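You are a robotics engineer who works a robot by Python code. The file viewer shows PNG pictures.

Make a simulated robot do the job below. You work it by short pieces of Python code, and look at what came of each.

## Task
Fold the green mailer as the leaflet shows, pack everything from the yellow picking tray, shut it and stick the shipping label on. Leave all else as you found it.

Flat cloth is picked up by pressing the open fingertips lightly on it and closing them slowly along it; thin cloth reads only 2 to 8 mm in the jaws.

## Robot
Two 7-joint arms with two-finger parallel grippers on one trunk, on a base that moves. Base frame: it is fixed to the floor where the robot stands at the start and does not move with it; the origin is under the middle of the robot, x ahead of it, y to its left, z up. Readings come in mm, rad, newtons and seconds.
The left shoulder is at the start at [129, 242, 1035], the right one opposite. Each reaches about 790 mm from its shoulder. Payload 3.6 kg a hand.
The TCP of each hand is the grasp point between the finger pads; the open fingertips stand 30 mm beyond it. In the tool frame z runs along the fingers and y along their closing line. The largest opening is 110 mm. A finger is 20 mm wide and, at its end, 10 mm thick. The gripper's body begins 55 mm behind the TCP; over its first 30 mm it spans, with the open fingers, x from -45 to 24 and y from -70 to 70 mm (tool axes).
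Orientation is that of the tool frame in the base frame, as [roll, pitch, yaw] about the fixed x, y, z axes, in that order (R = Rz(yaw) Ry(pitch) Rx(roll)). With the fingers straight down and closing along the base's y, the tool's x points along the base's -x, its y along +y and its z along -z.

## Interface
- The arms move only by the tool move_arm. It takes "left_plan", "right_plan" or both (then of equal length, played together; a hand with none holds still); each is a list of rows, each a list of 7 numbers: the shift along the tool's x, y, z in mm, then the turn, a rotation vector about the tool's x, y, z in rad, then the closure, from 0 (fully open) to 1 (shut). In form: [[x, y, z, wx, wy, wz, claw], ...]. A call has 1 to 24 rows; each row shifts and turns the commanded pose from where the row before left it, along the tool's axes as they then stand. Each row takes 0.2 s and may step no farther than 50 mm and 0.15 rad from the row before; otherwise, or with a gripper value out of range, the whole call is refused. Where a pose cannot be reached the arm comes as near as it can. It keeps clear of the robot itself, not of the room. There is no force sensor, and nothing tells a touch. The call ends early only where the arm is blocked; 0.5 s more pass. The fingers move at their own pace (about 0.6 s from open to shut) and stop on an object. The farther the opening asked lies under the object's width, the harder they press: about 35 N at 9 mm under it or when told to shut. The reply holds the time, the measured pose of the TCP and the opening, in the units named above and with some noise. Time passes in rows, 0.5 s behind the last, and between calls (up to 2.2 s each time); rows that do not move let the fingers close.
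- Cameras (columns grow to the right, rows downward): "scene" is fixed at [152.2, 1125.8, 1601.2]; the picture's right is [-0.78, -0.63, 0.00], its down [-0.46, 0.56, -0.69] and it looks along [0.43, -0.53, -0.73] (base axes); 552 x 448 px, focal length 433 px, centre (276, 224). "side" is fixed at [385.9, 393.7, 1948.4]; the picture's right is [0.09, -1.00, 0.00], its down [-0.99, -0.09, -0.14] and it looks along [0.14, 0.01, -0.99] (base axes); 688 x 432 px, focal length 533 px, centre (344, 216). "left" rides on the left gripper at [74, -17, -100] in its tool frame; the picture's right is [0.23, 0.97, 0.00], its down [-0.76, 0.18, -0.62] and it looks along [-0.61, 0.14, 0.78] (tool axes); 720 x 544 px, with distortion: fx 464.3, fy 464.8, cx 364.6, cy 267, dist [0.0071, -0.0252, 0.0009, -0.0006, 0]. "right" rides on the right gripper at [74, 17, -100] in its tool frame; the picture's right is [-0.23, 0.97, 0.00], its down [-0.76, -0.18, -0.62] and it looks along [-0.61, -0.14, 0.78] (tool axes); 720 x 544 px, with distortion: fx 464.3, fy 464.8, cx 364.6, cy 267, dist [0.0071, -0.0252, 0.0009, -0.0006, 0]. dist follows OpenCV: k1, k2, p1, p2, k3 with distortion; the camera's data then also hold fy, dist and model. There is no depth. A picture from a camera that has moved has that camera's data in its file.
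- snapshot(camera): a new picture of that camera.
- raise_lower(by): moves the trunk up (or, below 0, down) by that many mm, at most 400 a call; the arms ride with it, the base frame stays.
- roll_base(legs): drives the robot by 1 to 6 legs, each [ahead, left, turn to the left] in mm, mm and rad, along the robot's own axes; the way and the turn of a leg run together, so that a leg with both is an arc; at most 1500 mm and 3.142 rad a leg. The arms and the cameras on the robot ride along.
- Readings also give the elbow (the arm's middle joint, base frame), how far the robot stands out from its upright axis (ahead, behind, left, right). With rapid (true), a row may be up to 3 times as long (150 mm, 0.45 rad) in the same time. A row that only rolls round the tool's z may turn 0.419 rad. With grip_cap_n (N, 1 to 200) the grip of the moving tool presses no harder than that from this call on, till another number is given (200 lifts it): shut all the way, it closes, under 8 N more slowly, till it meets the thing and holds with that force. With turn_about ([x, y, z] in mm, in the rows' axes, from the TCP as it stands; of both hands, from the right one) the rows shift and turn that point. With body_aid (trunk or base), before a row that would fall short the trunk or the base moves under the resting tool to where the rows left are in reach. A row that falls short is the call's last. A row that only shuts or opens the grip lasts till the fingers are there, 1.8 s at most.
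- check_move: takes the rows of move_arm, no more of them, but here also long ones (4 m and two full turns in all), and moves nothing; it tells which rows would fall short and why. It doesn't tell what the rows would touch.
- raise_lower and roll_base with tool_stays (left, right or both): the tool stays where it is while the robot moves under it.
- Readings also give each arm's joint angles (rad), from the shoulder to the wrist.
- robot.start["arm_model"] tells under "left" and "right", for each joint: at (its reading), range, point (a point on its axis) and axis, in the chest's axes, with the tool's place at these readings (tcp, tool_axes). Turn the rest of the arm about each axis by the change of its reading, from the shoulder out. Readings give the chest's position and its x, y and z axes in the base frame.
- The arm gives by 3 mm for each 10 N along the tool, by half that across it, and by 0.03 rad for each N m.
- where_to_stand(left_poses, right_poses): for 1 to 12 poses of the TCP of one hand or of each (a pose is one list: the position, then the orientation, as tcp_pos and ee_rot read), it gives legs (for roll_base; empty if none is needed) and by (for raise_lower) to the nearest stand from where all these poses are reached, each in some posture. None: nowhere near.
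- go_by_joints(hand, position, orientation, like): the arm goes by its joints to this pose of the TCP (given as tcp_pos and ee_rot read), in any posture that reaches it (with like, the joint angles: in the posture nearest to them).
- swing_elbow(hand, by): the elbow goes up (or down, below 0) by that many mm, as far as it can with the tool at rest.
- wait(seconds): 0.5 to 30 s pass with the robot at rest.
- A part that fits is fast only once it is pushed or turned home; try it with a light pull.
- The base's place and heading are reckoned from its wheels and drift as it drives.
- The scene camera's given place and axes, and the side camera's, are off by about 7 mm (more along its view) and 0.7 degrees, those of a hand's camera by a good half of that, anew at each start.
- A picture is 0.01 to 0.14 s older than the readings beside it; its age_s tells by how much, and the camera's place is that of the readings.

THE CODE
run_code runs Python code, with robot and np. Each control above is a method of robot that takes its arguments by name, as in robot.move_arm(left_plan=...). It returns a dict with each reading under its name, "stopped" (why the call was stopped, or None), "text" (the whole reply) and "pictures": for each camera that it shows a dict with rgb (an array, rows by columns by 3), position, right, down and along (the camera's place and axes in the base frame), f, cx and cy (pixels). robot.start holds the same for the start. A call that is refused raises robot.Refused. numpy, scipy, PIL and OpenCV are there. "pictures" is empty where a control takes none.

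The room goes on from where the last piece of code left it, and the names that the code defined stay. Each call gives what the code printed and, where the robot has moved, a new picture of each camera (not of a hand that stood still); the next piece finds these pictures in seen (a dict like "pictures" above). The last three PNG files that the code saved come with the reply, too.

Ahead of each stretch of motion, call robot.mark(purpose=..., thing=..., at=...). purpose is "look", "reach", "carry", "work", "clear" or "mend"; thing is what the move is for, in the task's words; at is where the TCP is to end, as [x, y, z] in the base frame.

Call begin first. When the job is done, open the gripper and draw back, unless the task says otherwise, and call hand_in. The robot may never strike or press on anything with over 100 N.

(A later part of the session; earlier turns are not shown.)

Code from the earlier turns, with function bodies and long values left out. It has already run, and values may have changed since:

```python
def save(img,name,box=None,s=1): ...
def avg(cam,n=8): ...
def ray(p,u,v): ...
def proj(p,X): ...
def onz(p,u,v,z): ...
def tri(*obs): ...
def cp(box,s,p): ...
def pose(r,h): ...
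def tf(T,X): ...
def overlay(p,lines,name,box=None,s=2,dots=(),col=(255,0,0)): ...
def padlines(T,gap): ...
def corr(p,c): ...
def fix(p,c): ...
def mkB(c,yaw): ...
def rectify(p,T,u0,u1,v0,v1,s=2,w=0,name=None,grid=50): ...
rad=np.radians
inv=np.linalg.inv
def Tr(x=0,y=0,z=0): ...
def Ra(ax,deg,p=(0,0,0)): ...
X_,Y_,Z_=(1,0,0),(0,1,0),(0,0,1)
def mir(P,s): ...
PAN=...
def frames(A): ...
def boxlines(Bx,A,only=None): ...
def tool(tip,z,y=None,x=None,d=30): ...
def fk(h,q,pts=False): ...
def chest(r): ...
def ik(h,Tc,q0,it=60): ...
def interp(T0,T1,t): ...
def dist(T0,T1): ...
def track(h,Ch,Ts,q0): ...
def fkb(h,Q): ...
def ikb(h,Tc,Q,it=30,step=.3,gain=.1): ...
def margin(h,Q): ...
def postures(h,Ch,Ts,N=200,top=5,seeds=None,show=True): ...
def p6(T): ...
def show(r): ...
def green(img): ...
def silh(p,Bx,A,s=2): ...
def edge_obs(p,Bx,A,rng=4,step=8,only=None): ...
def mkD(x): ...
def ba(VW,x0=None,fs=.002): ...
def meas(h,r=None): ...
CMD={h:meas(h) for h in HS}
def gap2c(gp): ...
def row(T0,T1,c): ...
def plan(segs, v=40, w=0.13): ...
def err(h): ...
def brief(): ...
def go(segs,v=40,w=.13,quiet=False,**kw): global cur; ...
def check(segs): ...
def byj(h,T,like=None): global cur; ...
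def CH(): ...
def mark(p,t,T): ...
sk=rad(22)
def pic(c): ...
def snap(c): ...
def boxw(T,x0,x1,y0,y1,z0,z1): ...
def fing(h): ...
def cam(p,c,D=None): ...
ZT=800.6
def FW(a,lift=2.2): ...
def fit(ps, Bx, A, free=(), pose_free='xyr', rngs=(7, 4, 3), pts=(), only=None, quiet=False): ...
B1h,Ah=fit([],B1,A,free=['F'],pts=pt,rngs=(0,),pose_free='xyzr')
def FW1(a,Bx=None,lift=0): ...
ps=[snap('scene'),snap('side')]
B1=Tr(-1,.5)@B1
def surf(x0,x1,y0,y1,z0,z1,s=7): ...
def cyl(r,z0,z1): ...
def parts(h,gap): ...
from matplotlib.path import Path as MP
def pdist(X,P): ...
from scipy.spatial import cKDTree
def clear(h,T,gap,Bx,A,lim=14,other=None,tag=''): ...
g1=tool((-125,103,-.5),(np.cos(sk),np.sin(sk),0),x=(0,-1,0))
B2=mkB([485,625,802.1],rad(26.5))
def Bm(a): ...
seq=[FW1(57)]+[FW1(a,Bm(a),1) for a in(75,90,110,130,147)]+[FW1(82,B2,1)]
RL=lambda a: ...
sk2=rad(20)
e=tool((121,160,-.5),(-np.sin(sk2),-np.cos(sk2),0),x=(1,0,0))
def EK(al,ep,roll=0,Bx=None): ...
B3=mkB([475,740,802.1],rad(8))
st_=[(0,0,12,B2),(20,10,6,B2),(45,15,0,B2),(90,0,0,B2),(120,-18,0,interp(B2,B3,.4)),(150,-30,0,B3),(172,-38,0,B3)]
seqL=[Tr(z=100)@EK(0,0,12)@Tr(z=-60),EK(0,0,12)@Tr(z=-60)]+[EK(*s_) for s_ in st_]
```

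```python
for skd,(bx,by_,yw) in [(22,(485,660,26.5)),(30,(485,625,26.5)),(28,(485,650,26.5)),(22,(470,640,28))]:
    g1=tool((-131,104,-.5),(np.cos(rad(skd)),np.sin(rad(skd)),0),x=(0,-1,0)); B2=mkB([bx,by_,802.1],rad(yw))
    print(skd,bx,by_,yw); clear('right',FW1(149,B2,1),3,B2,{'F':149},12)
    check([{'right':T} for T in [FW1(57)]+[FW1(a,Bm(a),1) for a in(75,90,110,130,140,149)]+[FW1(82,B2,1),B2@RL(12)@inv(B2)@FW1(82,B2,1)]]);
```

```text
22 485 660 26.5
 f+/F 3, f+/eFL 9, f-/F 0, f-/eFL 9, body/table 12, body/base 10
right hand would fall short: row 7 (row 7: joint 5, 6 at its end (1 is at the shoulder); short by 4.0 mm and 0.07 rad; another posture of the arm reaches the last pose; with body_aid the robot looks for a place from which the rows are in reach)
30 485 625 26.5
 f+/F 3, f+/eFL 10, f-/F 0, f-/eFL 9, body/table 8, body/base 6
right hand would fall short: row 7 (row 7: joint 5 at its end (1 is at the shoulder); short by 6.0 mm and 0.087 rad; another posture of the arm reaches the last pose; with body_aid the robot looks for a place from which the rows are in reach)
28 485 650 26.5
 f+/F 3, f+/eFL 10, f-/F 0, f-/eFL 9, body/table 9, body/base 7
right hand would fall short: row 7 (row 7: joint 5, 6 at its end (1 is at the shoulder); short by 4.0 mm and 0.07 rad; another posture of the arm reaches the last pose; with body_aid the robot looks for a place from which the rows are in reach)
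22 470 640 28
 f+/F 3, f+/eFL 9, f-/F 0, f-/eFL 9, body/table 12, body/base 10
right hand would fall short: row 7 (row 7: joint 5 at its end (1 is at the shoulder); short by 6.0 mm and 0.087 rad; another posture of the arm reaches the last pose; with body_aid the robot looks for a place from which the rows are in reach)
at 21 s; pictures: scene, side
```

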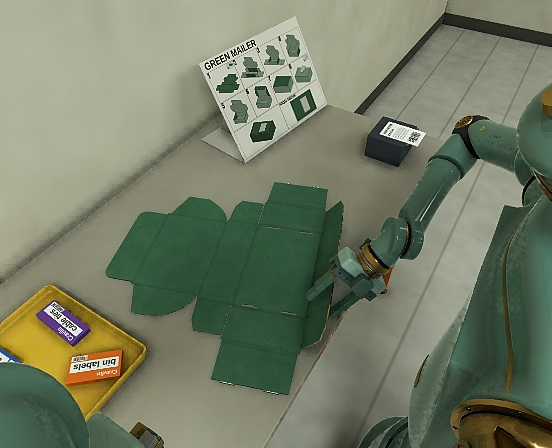

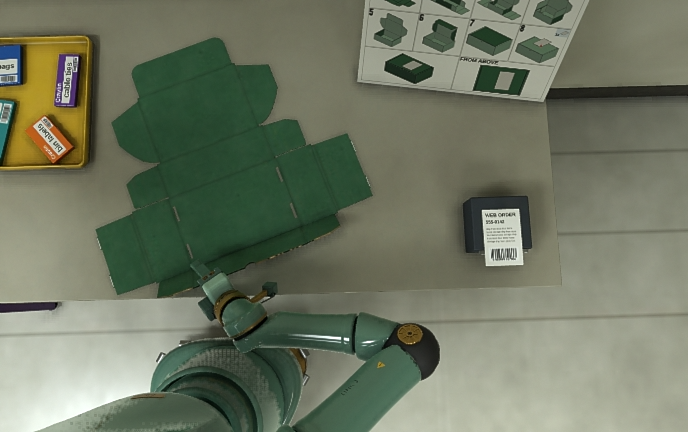

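```python
for skd,(bx,by_,yw) in [(10,(485,650,26.5)),(0,(485,650,26.5)),(22,(485,680,15)),(10,(485,690,20)),(22,(500,700,26.5))]:
    g1=tool((-129,104,-.5),(np.cos(rad(skd)),np.sin(rad(skd)),0),x=(0,-1,0)); B2=mkB([bx,by_,802.1],rad(yw))
    print(skd,bx,by_,yw); 
    check([{'right':T} for T in [FW1(57)]+[FW1(a,Bm(a),1) for a in(75,90,110,130,140,149)]+[FW1(82,B2,1),B2@RL(12)@inv(B2)@FW1(82,B2,1)]]);
```

```text
10 485 650 26.5
right hand would fall short: row 7 (row 7: joint 5 at its end (1 is at the shoulder); short by 10.0 mm and 0.14 rad; another posture of the arm reaches the last pose; with body_aid the robot looks for a place from which the rows are in reach)
0 485 650 26.5
right hand would fall short: row 7, 8 (row 7: joint 5 at its end (1 is at the shoulder); short by 12.0 mm and 0.157 rad; another posture of the arm reaches the last pose; with body_aid the robot looks for a place from which the rows are in reach)
22 485 680 15
right hand would fall short: row 7 (row 7: joint 5 at its end (1 is at the shoulder); short by 8.0 mm and 0.087 rad; another posture of the arm reaches the last pose; with body_aid the robot looks for a place from which the rows are in reach)
10 485 690 20
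right hand would fall short: row 7, 8 (row 7: joint 5 at its end (1 is at the shoulder); short by 15.0 mm and 0.157 rad; another posture of the arm reaches the last pose; with body_aid the robot looks for a place from which the rows are in reach)
22 500 700 26.5
right hand would fall short: row 7, 8 (row 7: joint 5 at its end (1 is at the shoulder); short by 14.0 mm and 0.175 rad; another posture of the arm reaches the last pose; with body_aid the robot looks for a place from which the rows are in reach)
at 21 s; pictures: scene, side
```

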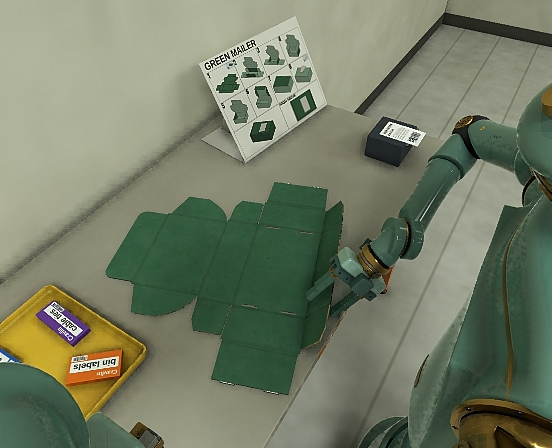

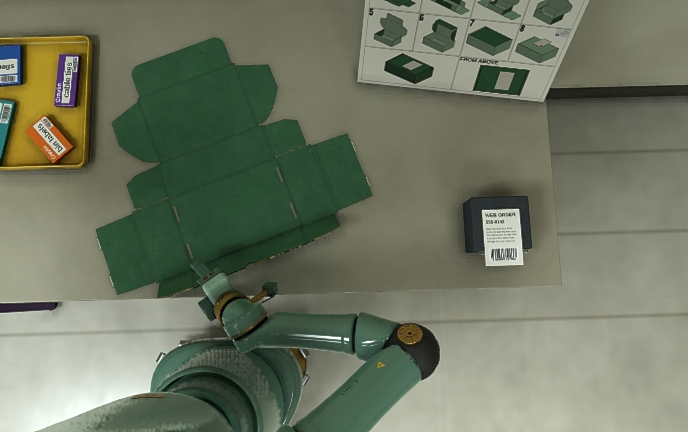

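```python
g1=tool((-127,104,-.5),(np.cos(rad(25)),np.sin(rad(25)),0),x=(0,-1,0)); B2=mkB([482,648,802.1],rad(26.5))
r=check([{'right':T} for T in [FW1(57)]+[FW1(a,Bm(a),1) for a in(75,90,110,130,140,144)]+[FW1(82,B2,1),B2@RL(13)@inv(B2)@FW1(82,B2,1)]])
if 'every row' in r['text']:
    mark('reach','green mailer, front wall',FW1(57))
    go([{'right':FW1(57),'rg':30,'ramp':1,'w':.09},{'rg':0}],quiet=True)
    mark('work','green mailer, front wall',FW1(144,B2))
    go([{'right':FW1(a,Bm(a),.5)} for a in np.linspace(57,144,14)[1:]]+[{'n':3}])
    ps=[snap('scene'),snap('side')]
    b,a_=fit(ps,B2,{'F':144},pose_free='xyzabr',only=['lid','tuck','dL','dR','iL','iR','eKL','eKR','oL','oR'])
    overlay(ps[0],boxlines(b,a_),'a.png',(200,160,420,410),4)
```

```text
every row is in reach
rows 16
t 26.2 stopped: None chest z 1199.9
  left [ 294.7 1168.7 1192.1] err [ 1.3 -0.3 -0.3] [0. 0. 0.] gap 110.0 q [0.31, 2.41, -0.14, 2.0, 2.84, -1.59, 0.66] elb [   9. 1174. 1426.]
  right [424.3 721.  847.2] err [2.  0.7 0.9] [ 0.7 -1.3  0.4] gap 2.7 q [1.16, 0.04, -1.34, 0.73, 2.83, -2.53, 0.05] elb [ 373.  533. 1041.]
n [158, 209] rms 0.45 pos [489.6 651.2 801.8] rpy [ 0.2  0.3 27. ] {}
at 27 s; pictures: scene, right, side, a.png
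```

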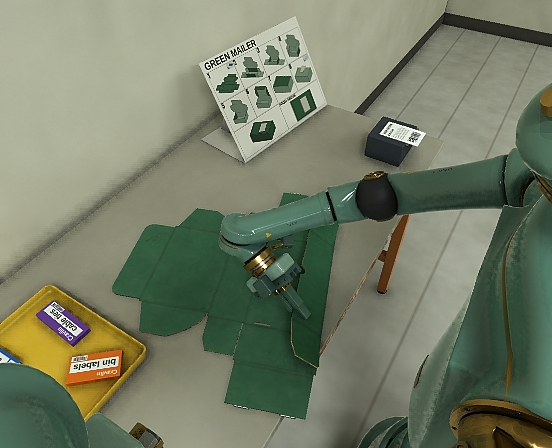

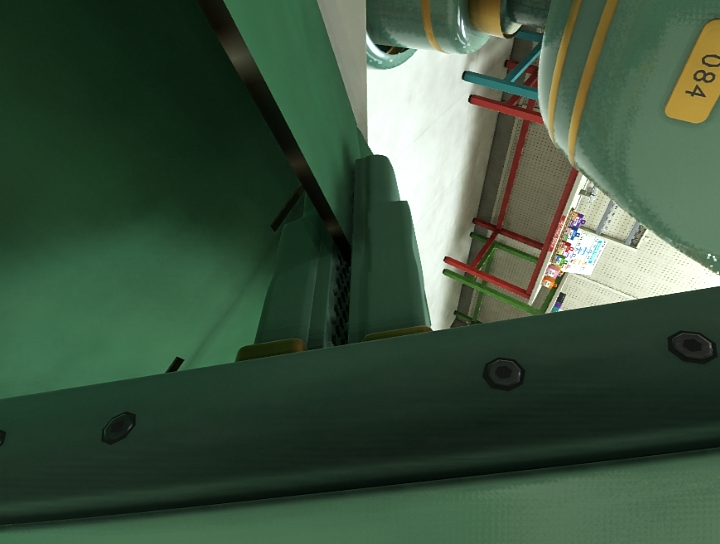

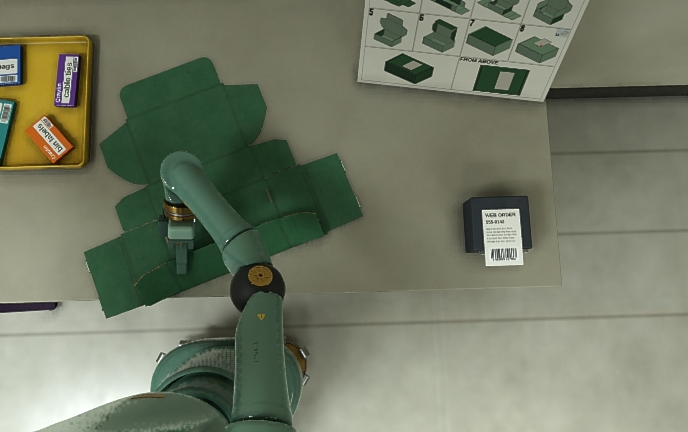

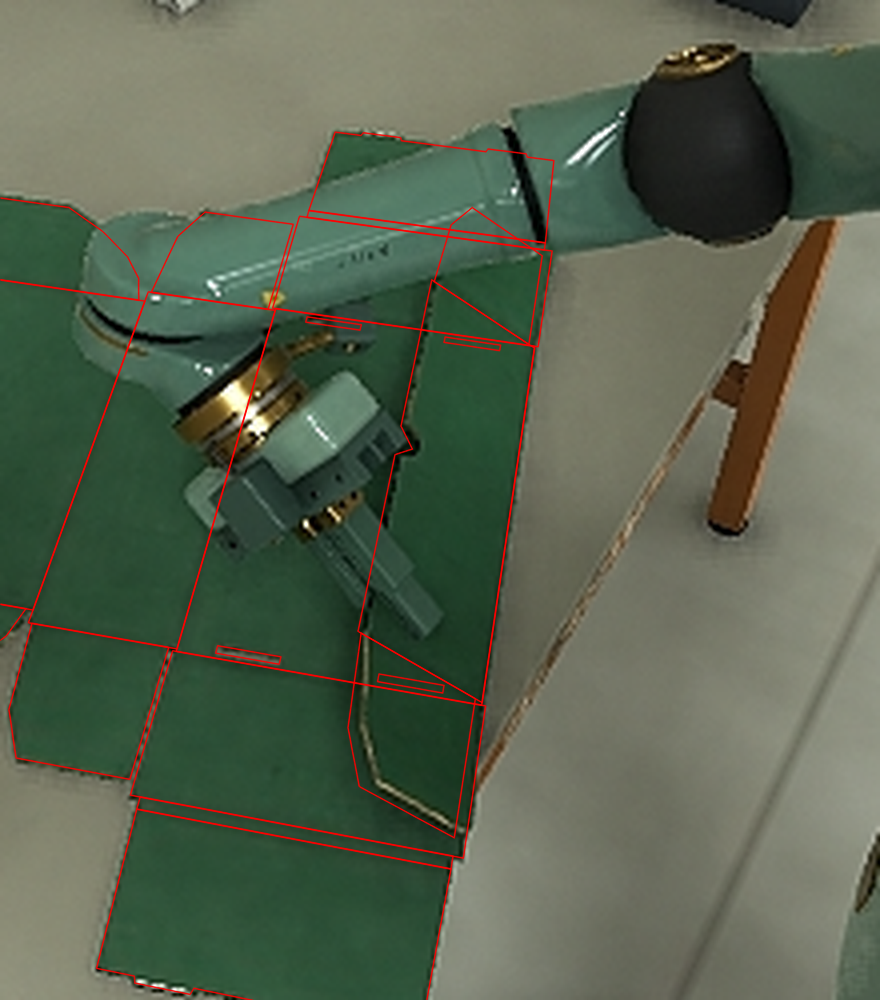

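```python
mark('work','green mailer, front wall',FW1(80,B2))
go([{'right':FW1(a,B2,.5)} for a in np.linspace(144,80,10)[1:]])
ps=[snap('scene'),snap('side')]
B2m,A=fit(ps,B2,{'F':80},free=['F'],pose_free='xyzabr')
B2m,A=fit(ps,B2,{'F':80},free=['F','eFL','eFR'])
overlay(ps[0],boxlines(B2m,A),'a.png',(100,160,420,430),4)
```

```text
rows 9
t 28.8 stopped: None chest z 1199.9
  left [ 293.3 1169.4 1192.1] err [-0.1  0.4 -0.3] [0. 0. 0.] gap 110.0 q [0.32, 2.41, -0.14, 2.0, 2.84, -1.59, 0.66] elb [   9. 1174. 1426.]
  right [358.6 688.  873.6] err [ 1.3  0.1 -1.5] [ 0.3 -0.1  0.3] gap 2.7 q [0.55, 0.56, -0.84, 2.2, 1.53, -1.86, -0.22] elb [255. 358. 955.]
n [195, 242] rms 0.46 pos [485.2 647.5 802.6] rpy [ 0.   0.3 26.5] {'F': (81.1, 0.3)}
n [194, 244] rms 0.48 pos [485.  647.5 802.1] rpy [ 0.   0.  26.5] {'F': (81.1, 0.4), 'eFL': (1.4, 0.6), 'eFR': (1.3, 0.9)}
at 29 s; pictures: scene, right, side, a.png
```

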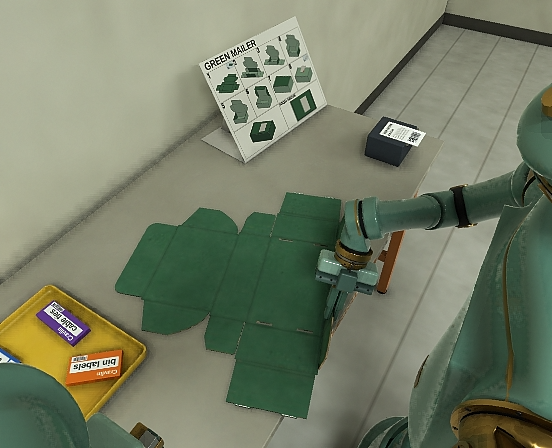

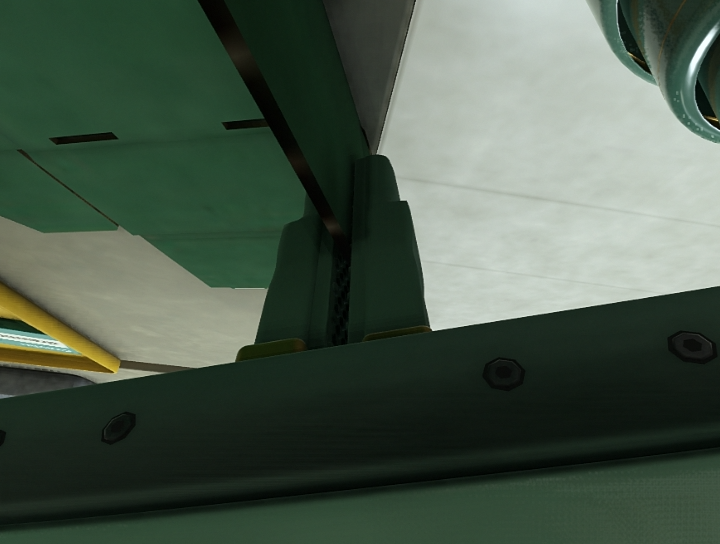

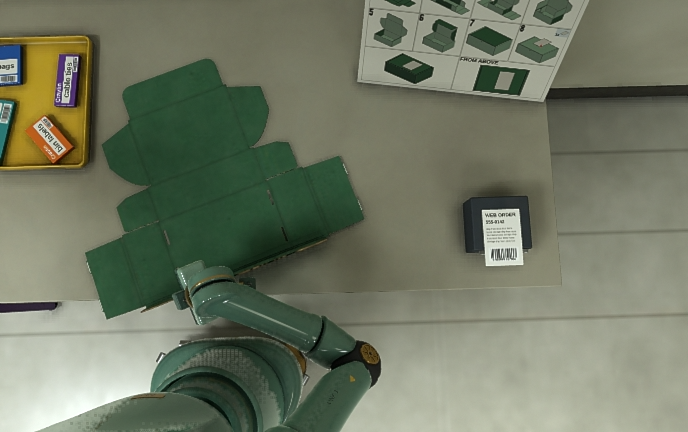

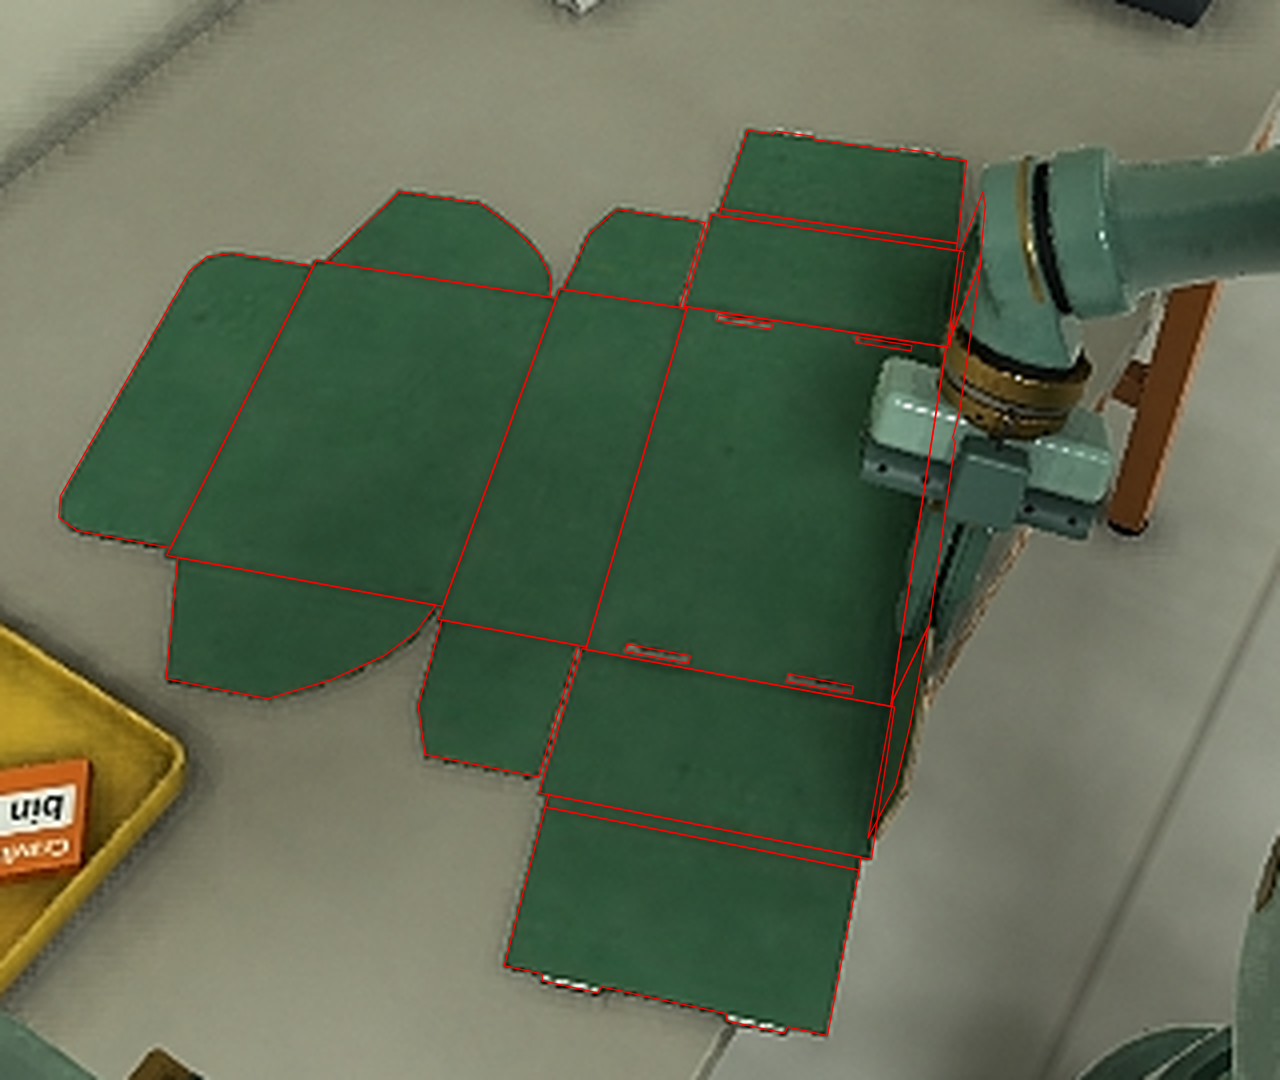

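```python
B2=B2m.copy(); Gr=inv(B2)@CMD['right']
B3=mkB([475,740,802.1],rad(8))
st_=[(0,0,13,B2),(20,10,7,B2),(45,18,0,B2),(90,0,0,B2),(120,-18,0,interp(B2,B3,.4)),(150,-30,0,B3),(172,-38,0,B3)]
viaL=Tr(z=130)@EK(0,0,13)@Tr(z=-62)
seqL=[viaL,EK(0,0,13)@Tr(z=-62)]+[EK(*s_) for s_ in st_]
oL=postures('left',CH(),seqL,seeds=[[1.3,0.85,-1.5,1.4,-0.6,1.1,-0.42]],top=1)
mark('reach','green mailer, back wall',EK(0,0,13))
byj('left',viaL,oL[0][0])
check([{'left':T} for T in seqL[1:]]);
check([{'right':B2@RL(13)@Gr}]);
```

```text
mg 0.21 err 0.000 jump 0.13 [1.36, 0.86, -1.49, 1.4, -0.64, 1.2, -0.38] -> [0.89, 0.86, -1.18, 1.67, -1.65, 0.72, -2.71] elb [ 229. 1200. 1123.] [ 178. 1194. 1041.]
t 33.7 stopped: None chest z 1202.9
  left [ 516.3  926.3 1015.3] err [ 0.4 -1.1  0.5] [0.  0.1 0. ] gap 110.0 q [1.35, 0.86, -1.48, 1.4, -0.65, 1.19, -0.37] elb [ 231. 1211. 1122.]
  right [359.  687.5 875.4] err [ 1.7 -0.4  0.3] [0.2 0.  0.2] gap 2.7 q [0.55, 0.56, -0.84, 2.2, 1.53, -1.86, -0.23] elb [256. 359. 952.]
every row is in reach
every row is in reach
at 34 s; pictures: scene, left, side
```

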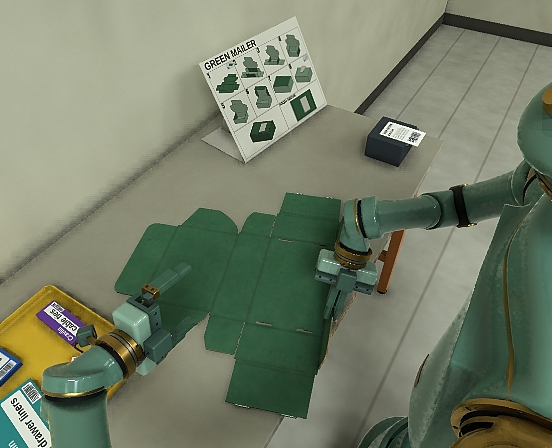

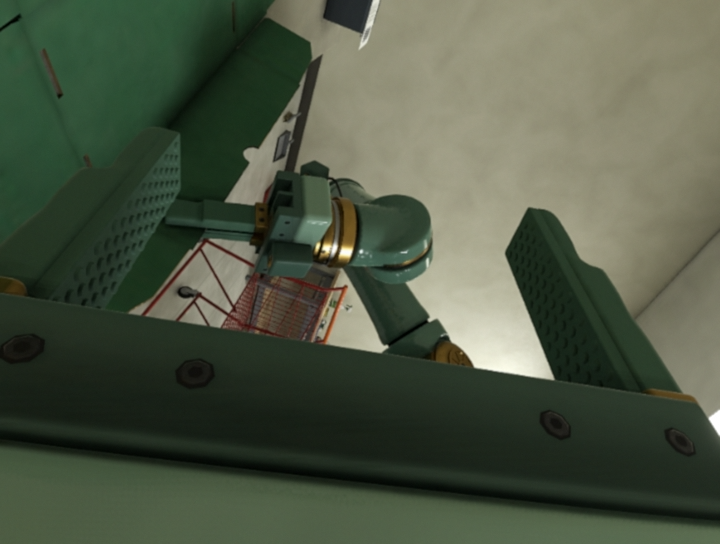

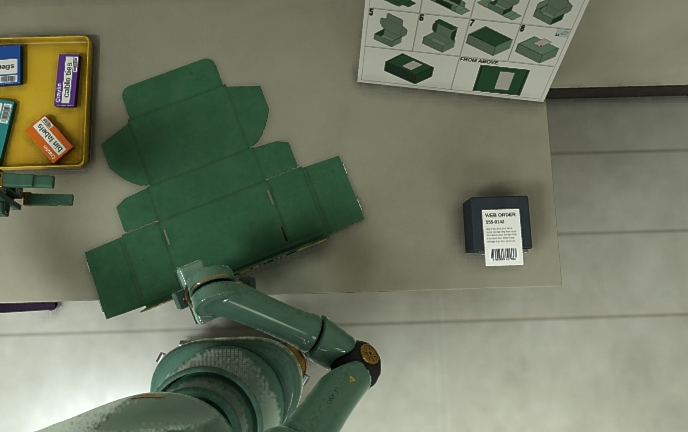

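```python
mark('reach','green mailer, back wall',EK(0,0,13))
preL=EK(0,0,13)@Tr(z=-62)
go([{'right':B2@RL(13*t)@Gr,'left':interp(viaL,preL,t),'lg':110-66*t} for t in np.linspace(0,1,7)[1:]])
ps=[snap('scene'),snap('side')]
Bt,At=fit(ps,B2@RL(13),{'F':81,'oR':13,'eKR':13,'dR':13},free=['oR','oL','eKL','K','lid'],pose_free='xyzabr',rngs=(10,6,3))
overlay(ps[0],boxlines(Bt,At),'a.png',(100,160,420,430),4)
overlay(snap('left'),boxlines(Bt,At),'b.png',None,1.6)
```

```text
rows 6
t 35.5 stopped: None chest z 1199.6
  left [515.1 928.4 884.8] err [-0.8  1.   0. ] [-0.2 -0.3 -0.3] gap 44.1 q [1.15, 0.68, -1.52, 1.06, -0.64, 1.33, -0.72] elb [ 247. 1166. 1061.]
  right [368.  667.2 921. ] err [ 0.7 -0.8 -0.9] [-0.8 -0.5  0.1] gap 2.7 q [0.55, 0.67, -0.67, 2.23, 1.78, -1.73, -0.34] elb [251. 321. 973.]
n [191, 269] rms 0.62 pos [489.  642.1 824.9] rpy [11.4  0.7 26.6] {'oR': (11.9, 0.6), 'oL': (1.3, 0.8), 'eKL': (3.8, 1.2), 'K': (3.2, 1.6), 'lid': (-2.3, 1.7)}
at 35 s; pictures: scene, right, left, side, a.png, b.png
```

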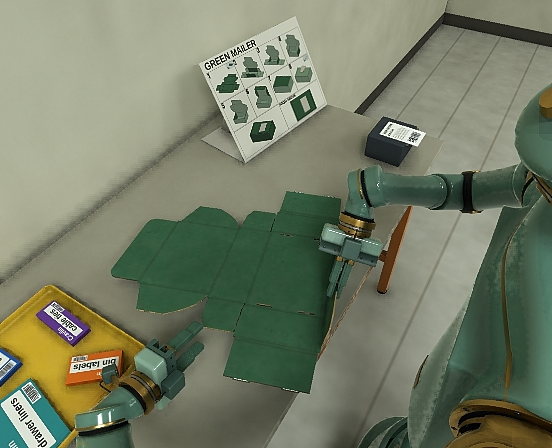

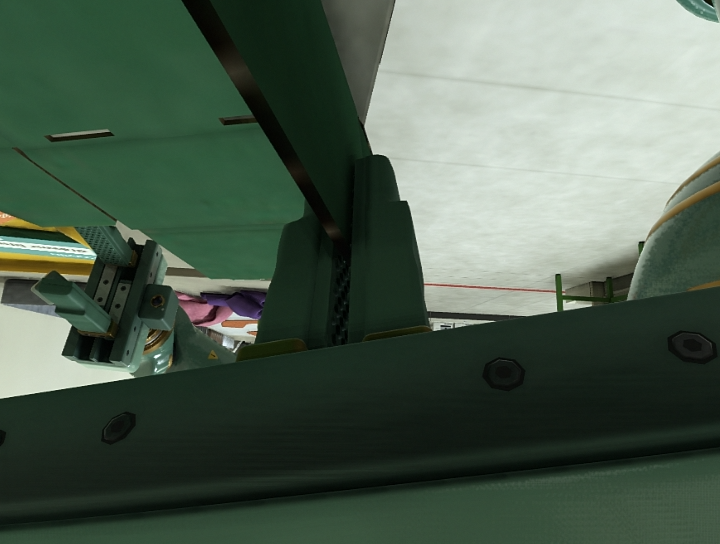

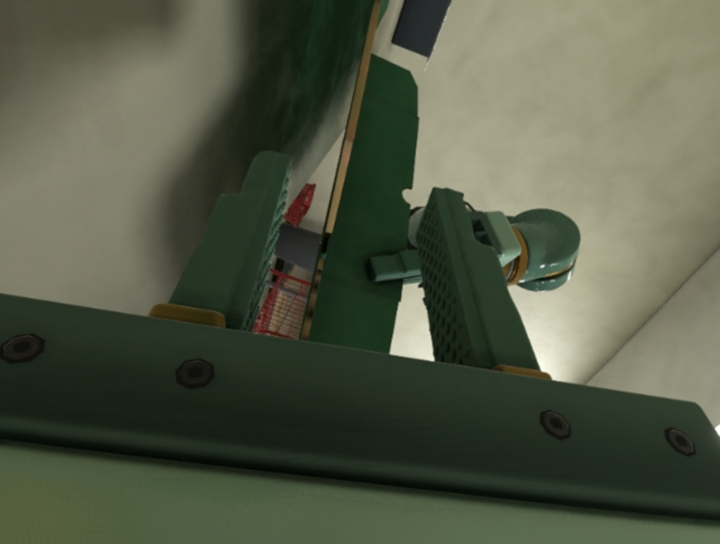

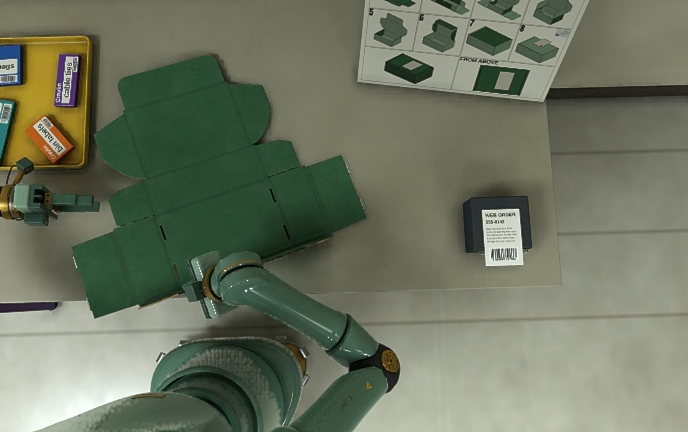

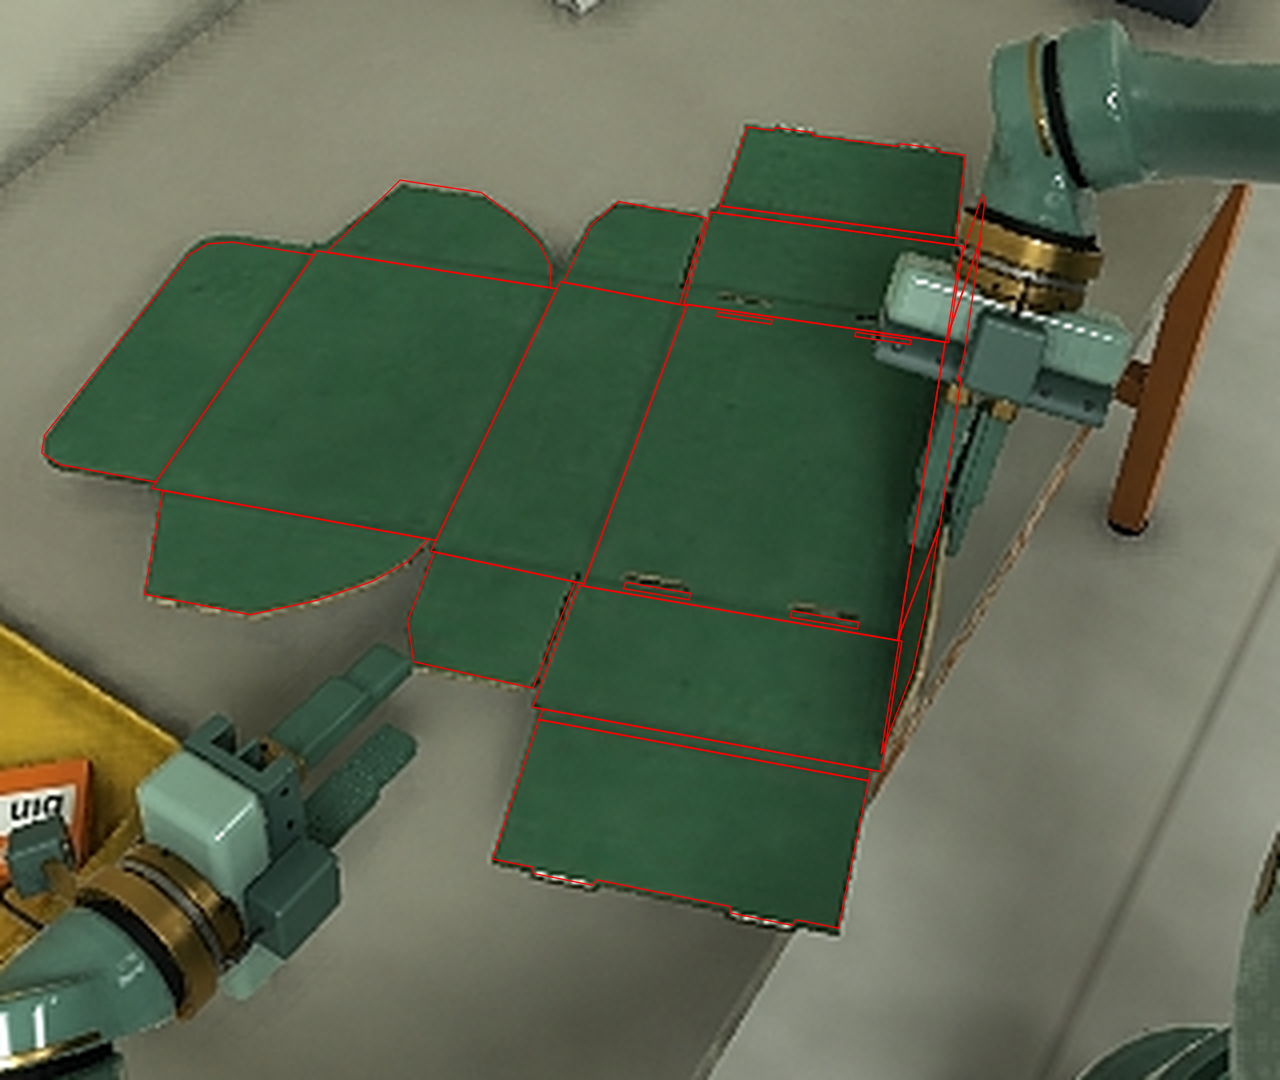

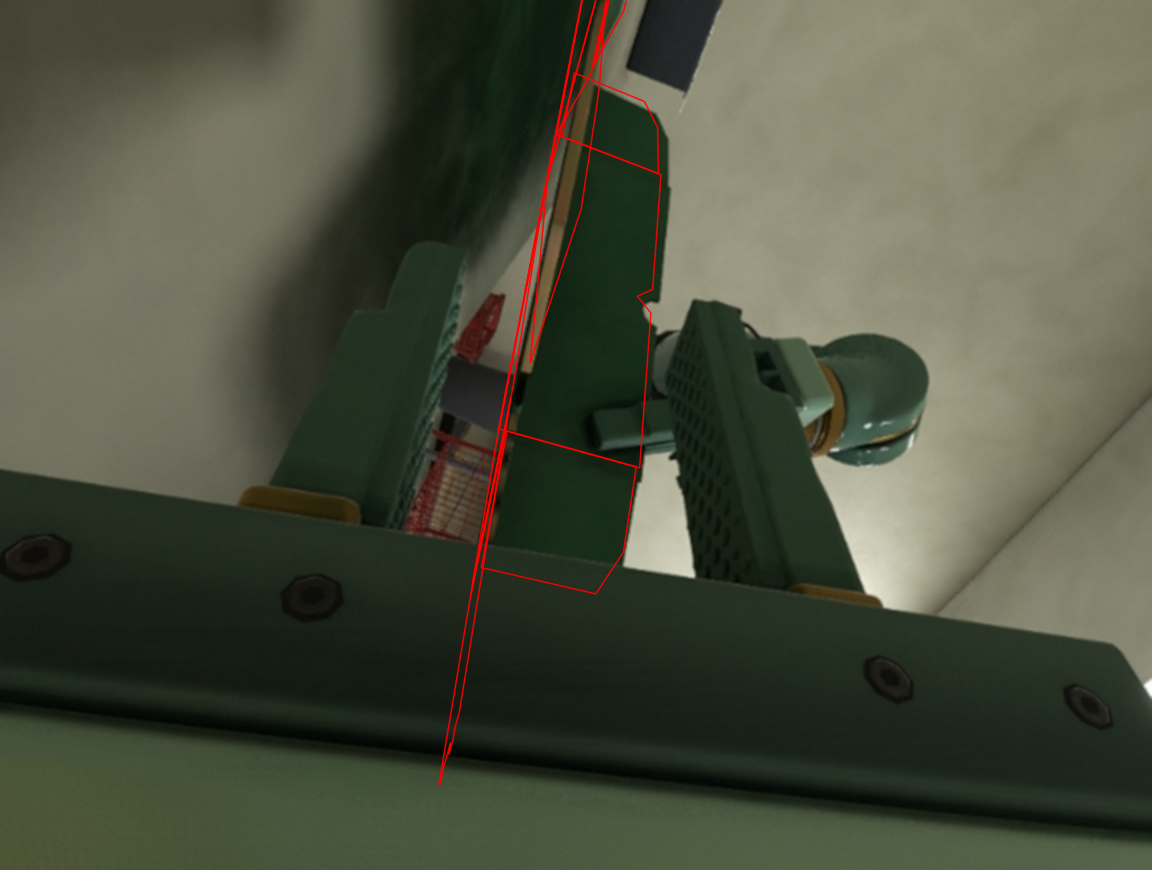

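```python
pt=[(ps[0],'base',(43,-118.3),cp((100,160),4,(745,298))),(ps[0],'base',(43,118.3),cp((100,160),4,(655,581))),(ps[0],'base',(-43,118.3),cp((100,160),4,(823,612)))]
Bt,At=fit(ps,Tr(z=6)@Bt@Ra(X_,-2),{'F':81,'oR':5,'eKR':5,'dR':5},free=['F','oR','oL','eKL','K','lid','dR','eKR'],pose_free='xyzabr',rngs=(7,5,3),pts=pt)
overlay(ps[0],boxlines(Bt,At),'a.png',(100,160,420,430),4)
overlay(ps[1],boxlines(Bt,At),'c.png',(50,40,390,330),3.5)
overlay(snap('left'),boxlines(Bt,At),'b.png',(200,0,520,380),3)
print(inv(meas('left'))@Bt@frames(At)['eKL']@e)
```

```text
n [191, 269] rms 0.60 pos [489.3 640.6 833.9] rpy [10.1 -0.3 26.4] {'F': (82.0, 0.7), 'oR': (6.1, 0.7), 'oL': (0.3, 0.4), 'eKL': (0.3, 1.0), 'K': (-0.1, 1.3), 'lid': (-1.6, 1.2), 'dR': (1.9, 1.4), 'eKR': (1.8, 1.5)}
[[ 1.  -0.   0.   3.2]
 [ 0.   1.   0.  -3.4]
 [-0.  -0.   1.  66.4]
 [ 0.   0.   0.   1. ]]
at 35 s; pictures: a.png, c.png, b.png
```

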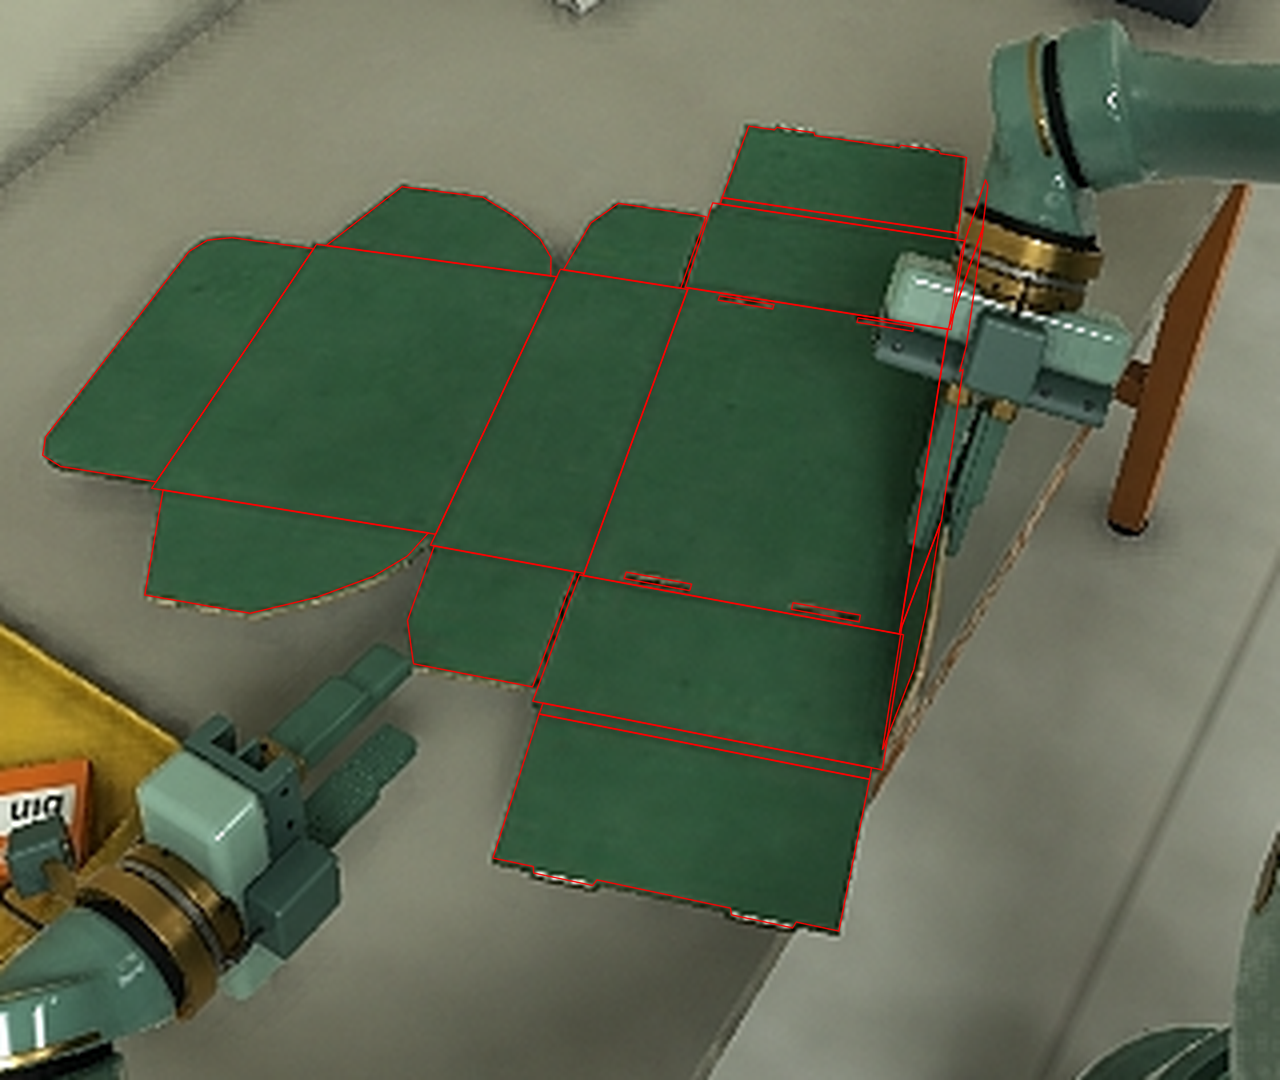

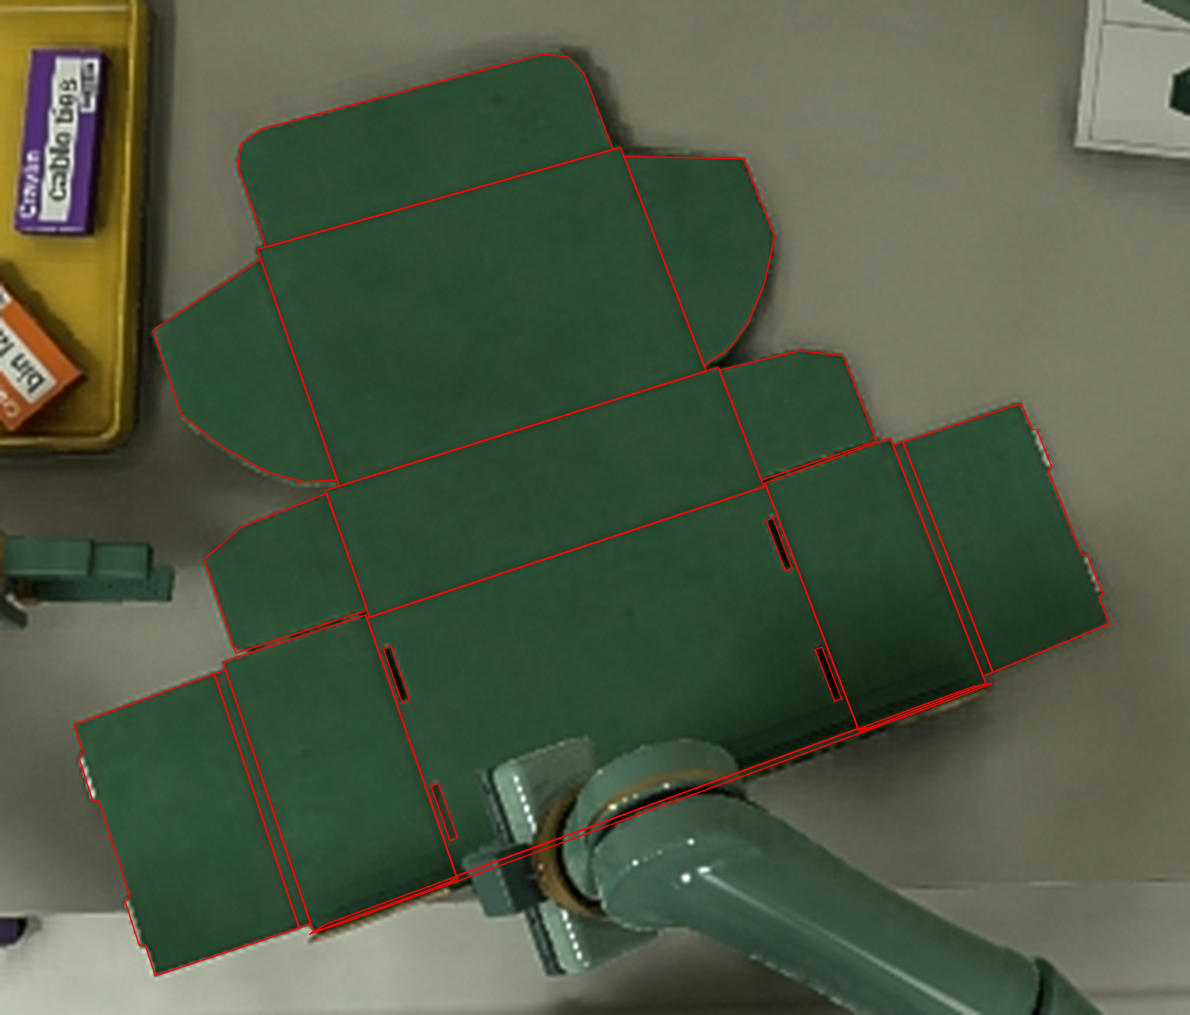

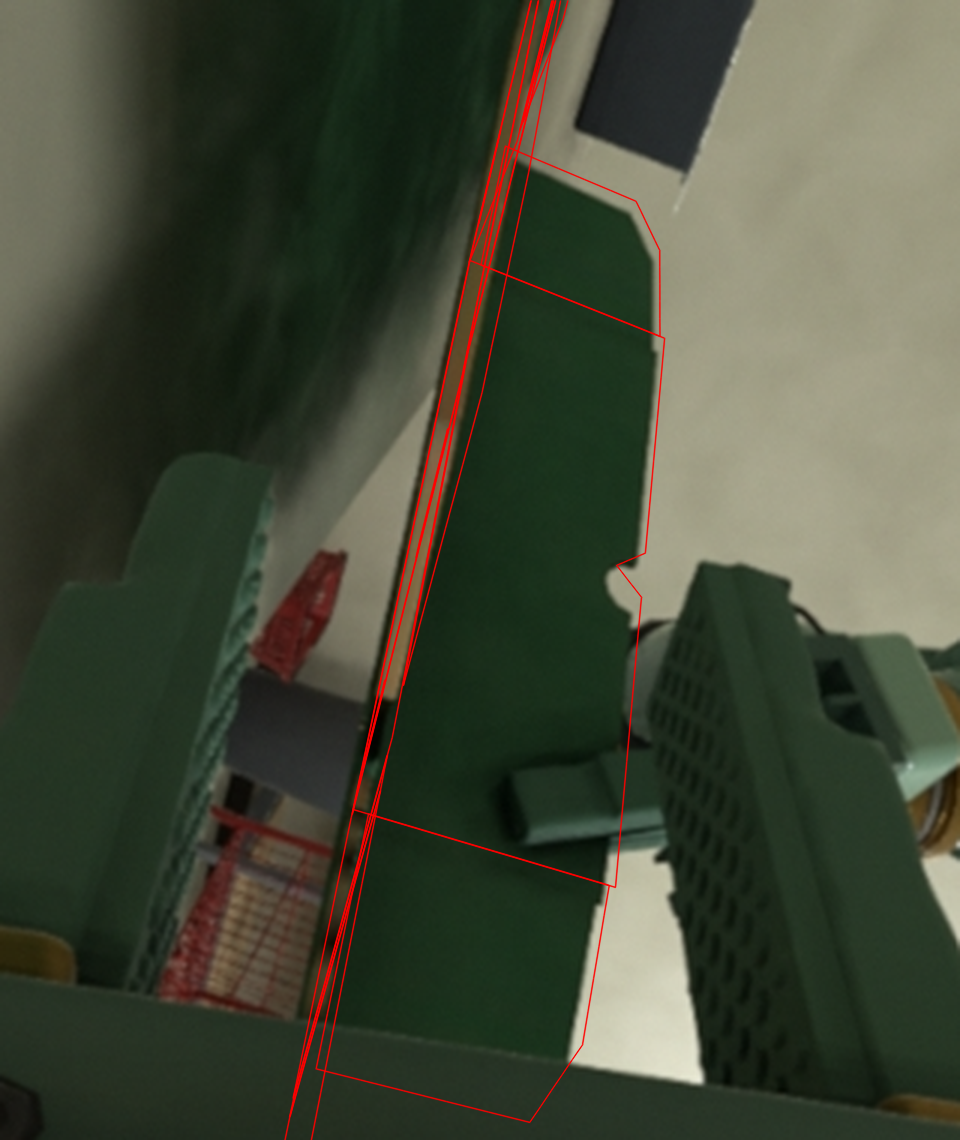

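```python
ZT=799.4
sk2=rad(25); e=tool((114,143,-1.3),(-np.sin(sk2),-np.cos(sk2),0),x=(1,0,0))
Bf=mkB([487,645,802.1],rad(26.4))   # where the blank comes down again
def EK2(Bx,al,ep): return Bx@frames({'K':al,'eKL':ep})['eKL']@e
st_=[(Bt,0,4),(interp(Bt,Bf,.3),20,10),(interp(Bt,Bf,.8),40,20),(Bf,60,15),(Bf,90,0),(interp(Bf,B3,.4),120,-18),(B3,150,-32),(B3,172,-40)]
for Bx,al,ep in st_: clear('left',EK2(Bx,al,ep),3,Bx,{'K':al,'eKL':ep,'F':85,'lid':min(0,(150-al)*1.7)},22,tag=(al,ep))
clear('left',EK2(Bt,0,4),40,Bt,At,22)
check([{'left':EK2(*s_)} for s_ in st_]);
```

```text
(0, 4) f+/K 17, f+/eKL 0, f-/K 17, f-/eKL 3, body/table 17, cam/dL 21
(20, 10) f+/K 17, f+/eKL 0, f-/K 17, f-/eKL 3, cam/dL 22
(40, 20) f+/K 17, f+/eKL 0, f-/K 17, f-/eKL 3
(60, 15) f+/K 17, f+/eKL 0, f-/table 21, f-/K 17, f-/eKL 3
(90, 0) f+/K 17, f+/eKL 0, f-/K 17, f-/eKL 3, cam/dL 21
(120, -18) f+/K 17, f+/eKL 0, f+/oL 20, f-/K 17, f-/eKL 3
(150, -32) f+/table 19, f+/K 17, f+/eKL 0, f+/oL 16, f-/K 17, f-/eKL 3
(172, -40) f+/table 12, f+/base 19, f+/K 17, f+/eKL 0, f+/oL 9, f-/table 21, f-/base 21, f-/K 17, f-/eKL 3, f-/oL 19, cam/eFL 9, cam/dL 0
 f+/eKL 20, f-/eKL 16, body/table 17, cam/dL 21
every row is in reach
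at 35 s; pictures: scene, side
```

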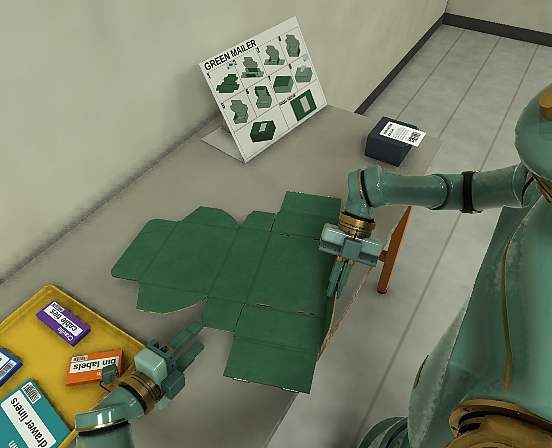

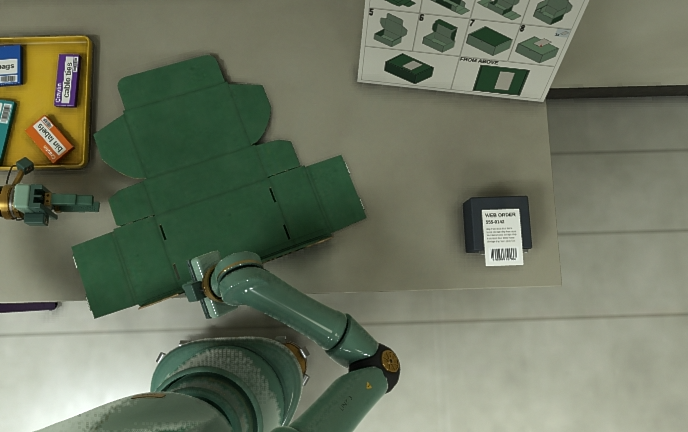

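```python
mark('reach','green mailer, back wall',EK2(Bt,0,2))
go([{'left':EK2(Bt,0,2)@Tr(z=-45),'v':25},{'left':EK2(Bt,0,2),'v':18},{'lg':0}])
mark('clear','green mailer, front wall',CMD['right'])
go([{'rg':56}])
ps=[snap('scene'),snap('side')]
Bt2,At2=fit(ps,Bt,At,free=['F','oR','eKL','K'],pose_free='xyzabr',rngs=(7,5,3))
overlay(ps[0],boxlines(Bt2,At2),'a.png',(100,160,420,430),4)
overlay(snap('right'),boxlines(Bt2,At2),'b.png',None,1.6)
```

```text
rows 6
t 37.4 stopped: None chest z 1199.6
  left [528.5 847.2 864.2] err [ 0.2  0.4 -0.7] [-0.2 -0.   0.2] gap 2.4 q [1.14, 0.45, -1.52, 0.9, -0.67, 1.34, -0.73] elb [ 281. 1106. 1036.]
  right [368.7 667.7 920.4] err [ 1.4 -0.3 -1.5] [-0.  -0.2  0.1] gap 2.6 q [0.54, 0.67, -0.66, 2.22, 1.78, -1.72, -0.36] elb [250. 323. 972.]
rows 1
t 38.5 stopped: None chest z 1201.1
  left [528.2 847.4 864. ] err [-0.1  0.6 -0.9] [-0.1  0.   0. ] gap 2.1 q [1.14, 0.45, -1.52, 0.88, -0.68, 1.35, -0.73] elb [ 282. 1107. 1040.]
  right [368.7 667.6 920.2] err [ 1.4 -0.4 -1.7] [ 0.2 -0.2  0.2] gap 56.0 q [0.52, 0.66, -0.65, 2.22, 1.78, -1.73, -0.37] elb [247. 324. 966.]
n [204, 212] rms 0.45 pos [489.9 640.6 833. ] rpy [ 9.5 -0.6 26.1] {'F': (75.2, 0.8), 'oR': (5.3, 0.5), 'eKL': (3.1, 1.1), 'K': (0.4, 0.7)}
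at 39 s; pictures: scene, right, left, side, a.png, b.png
```

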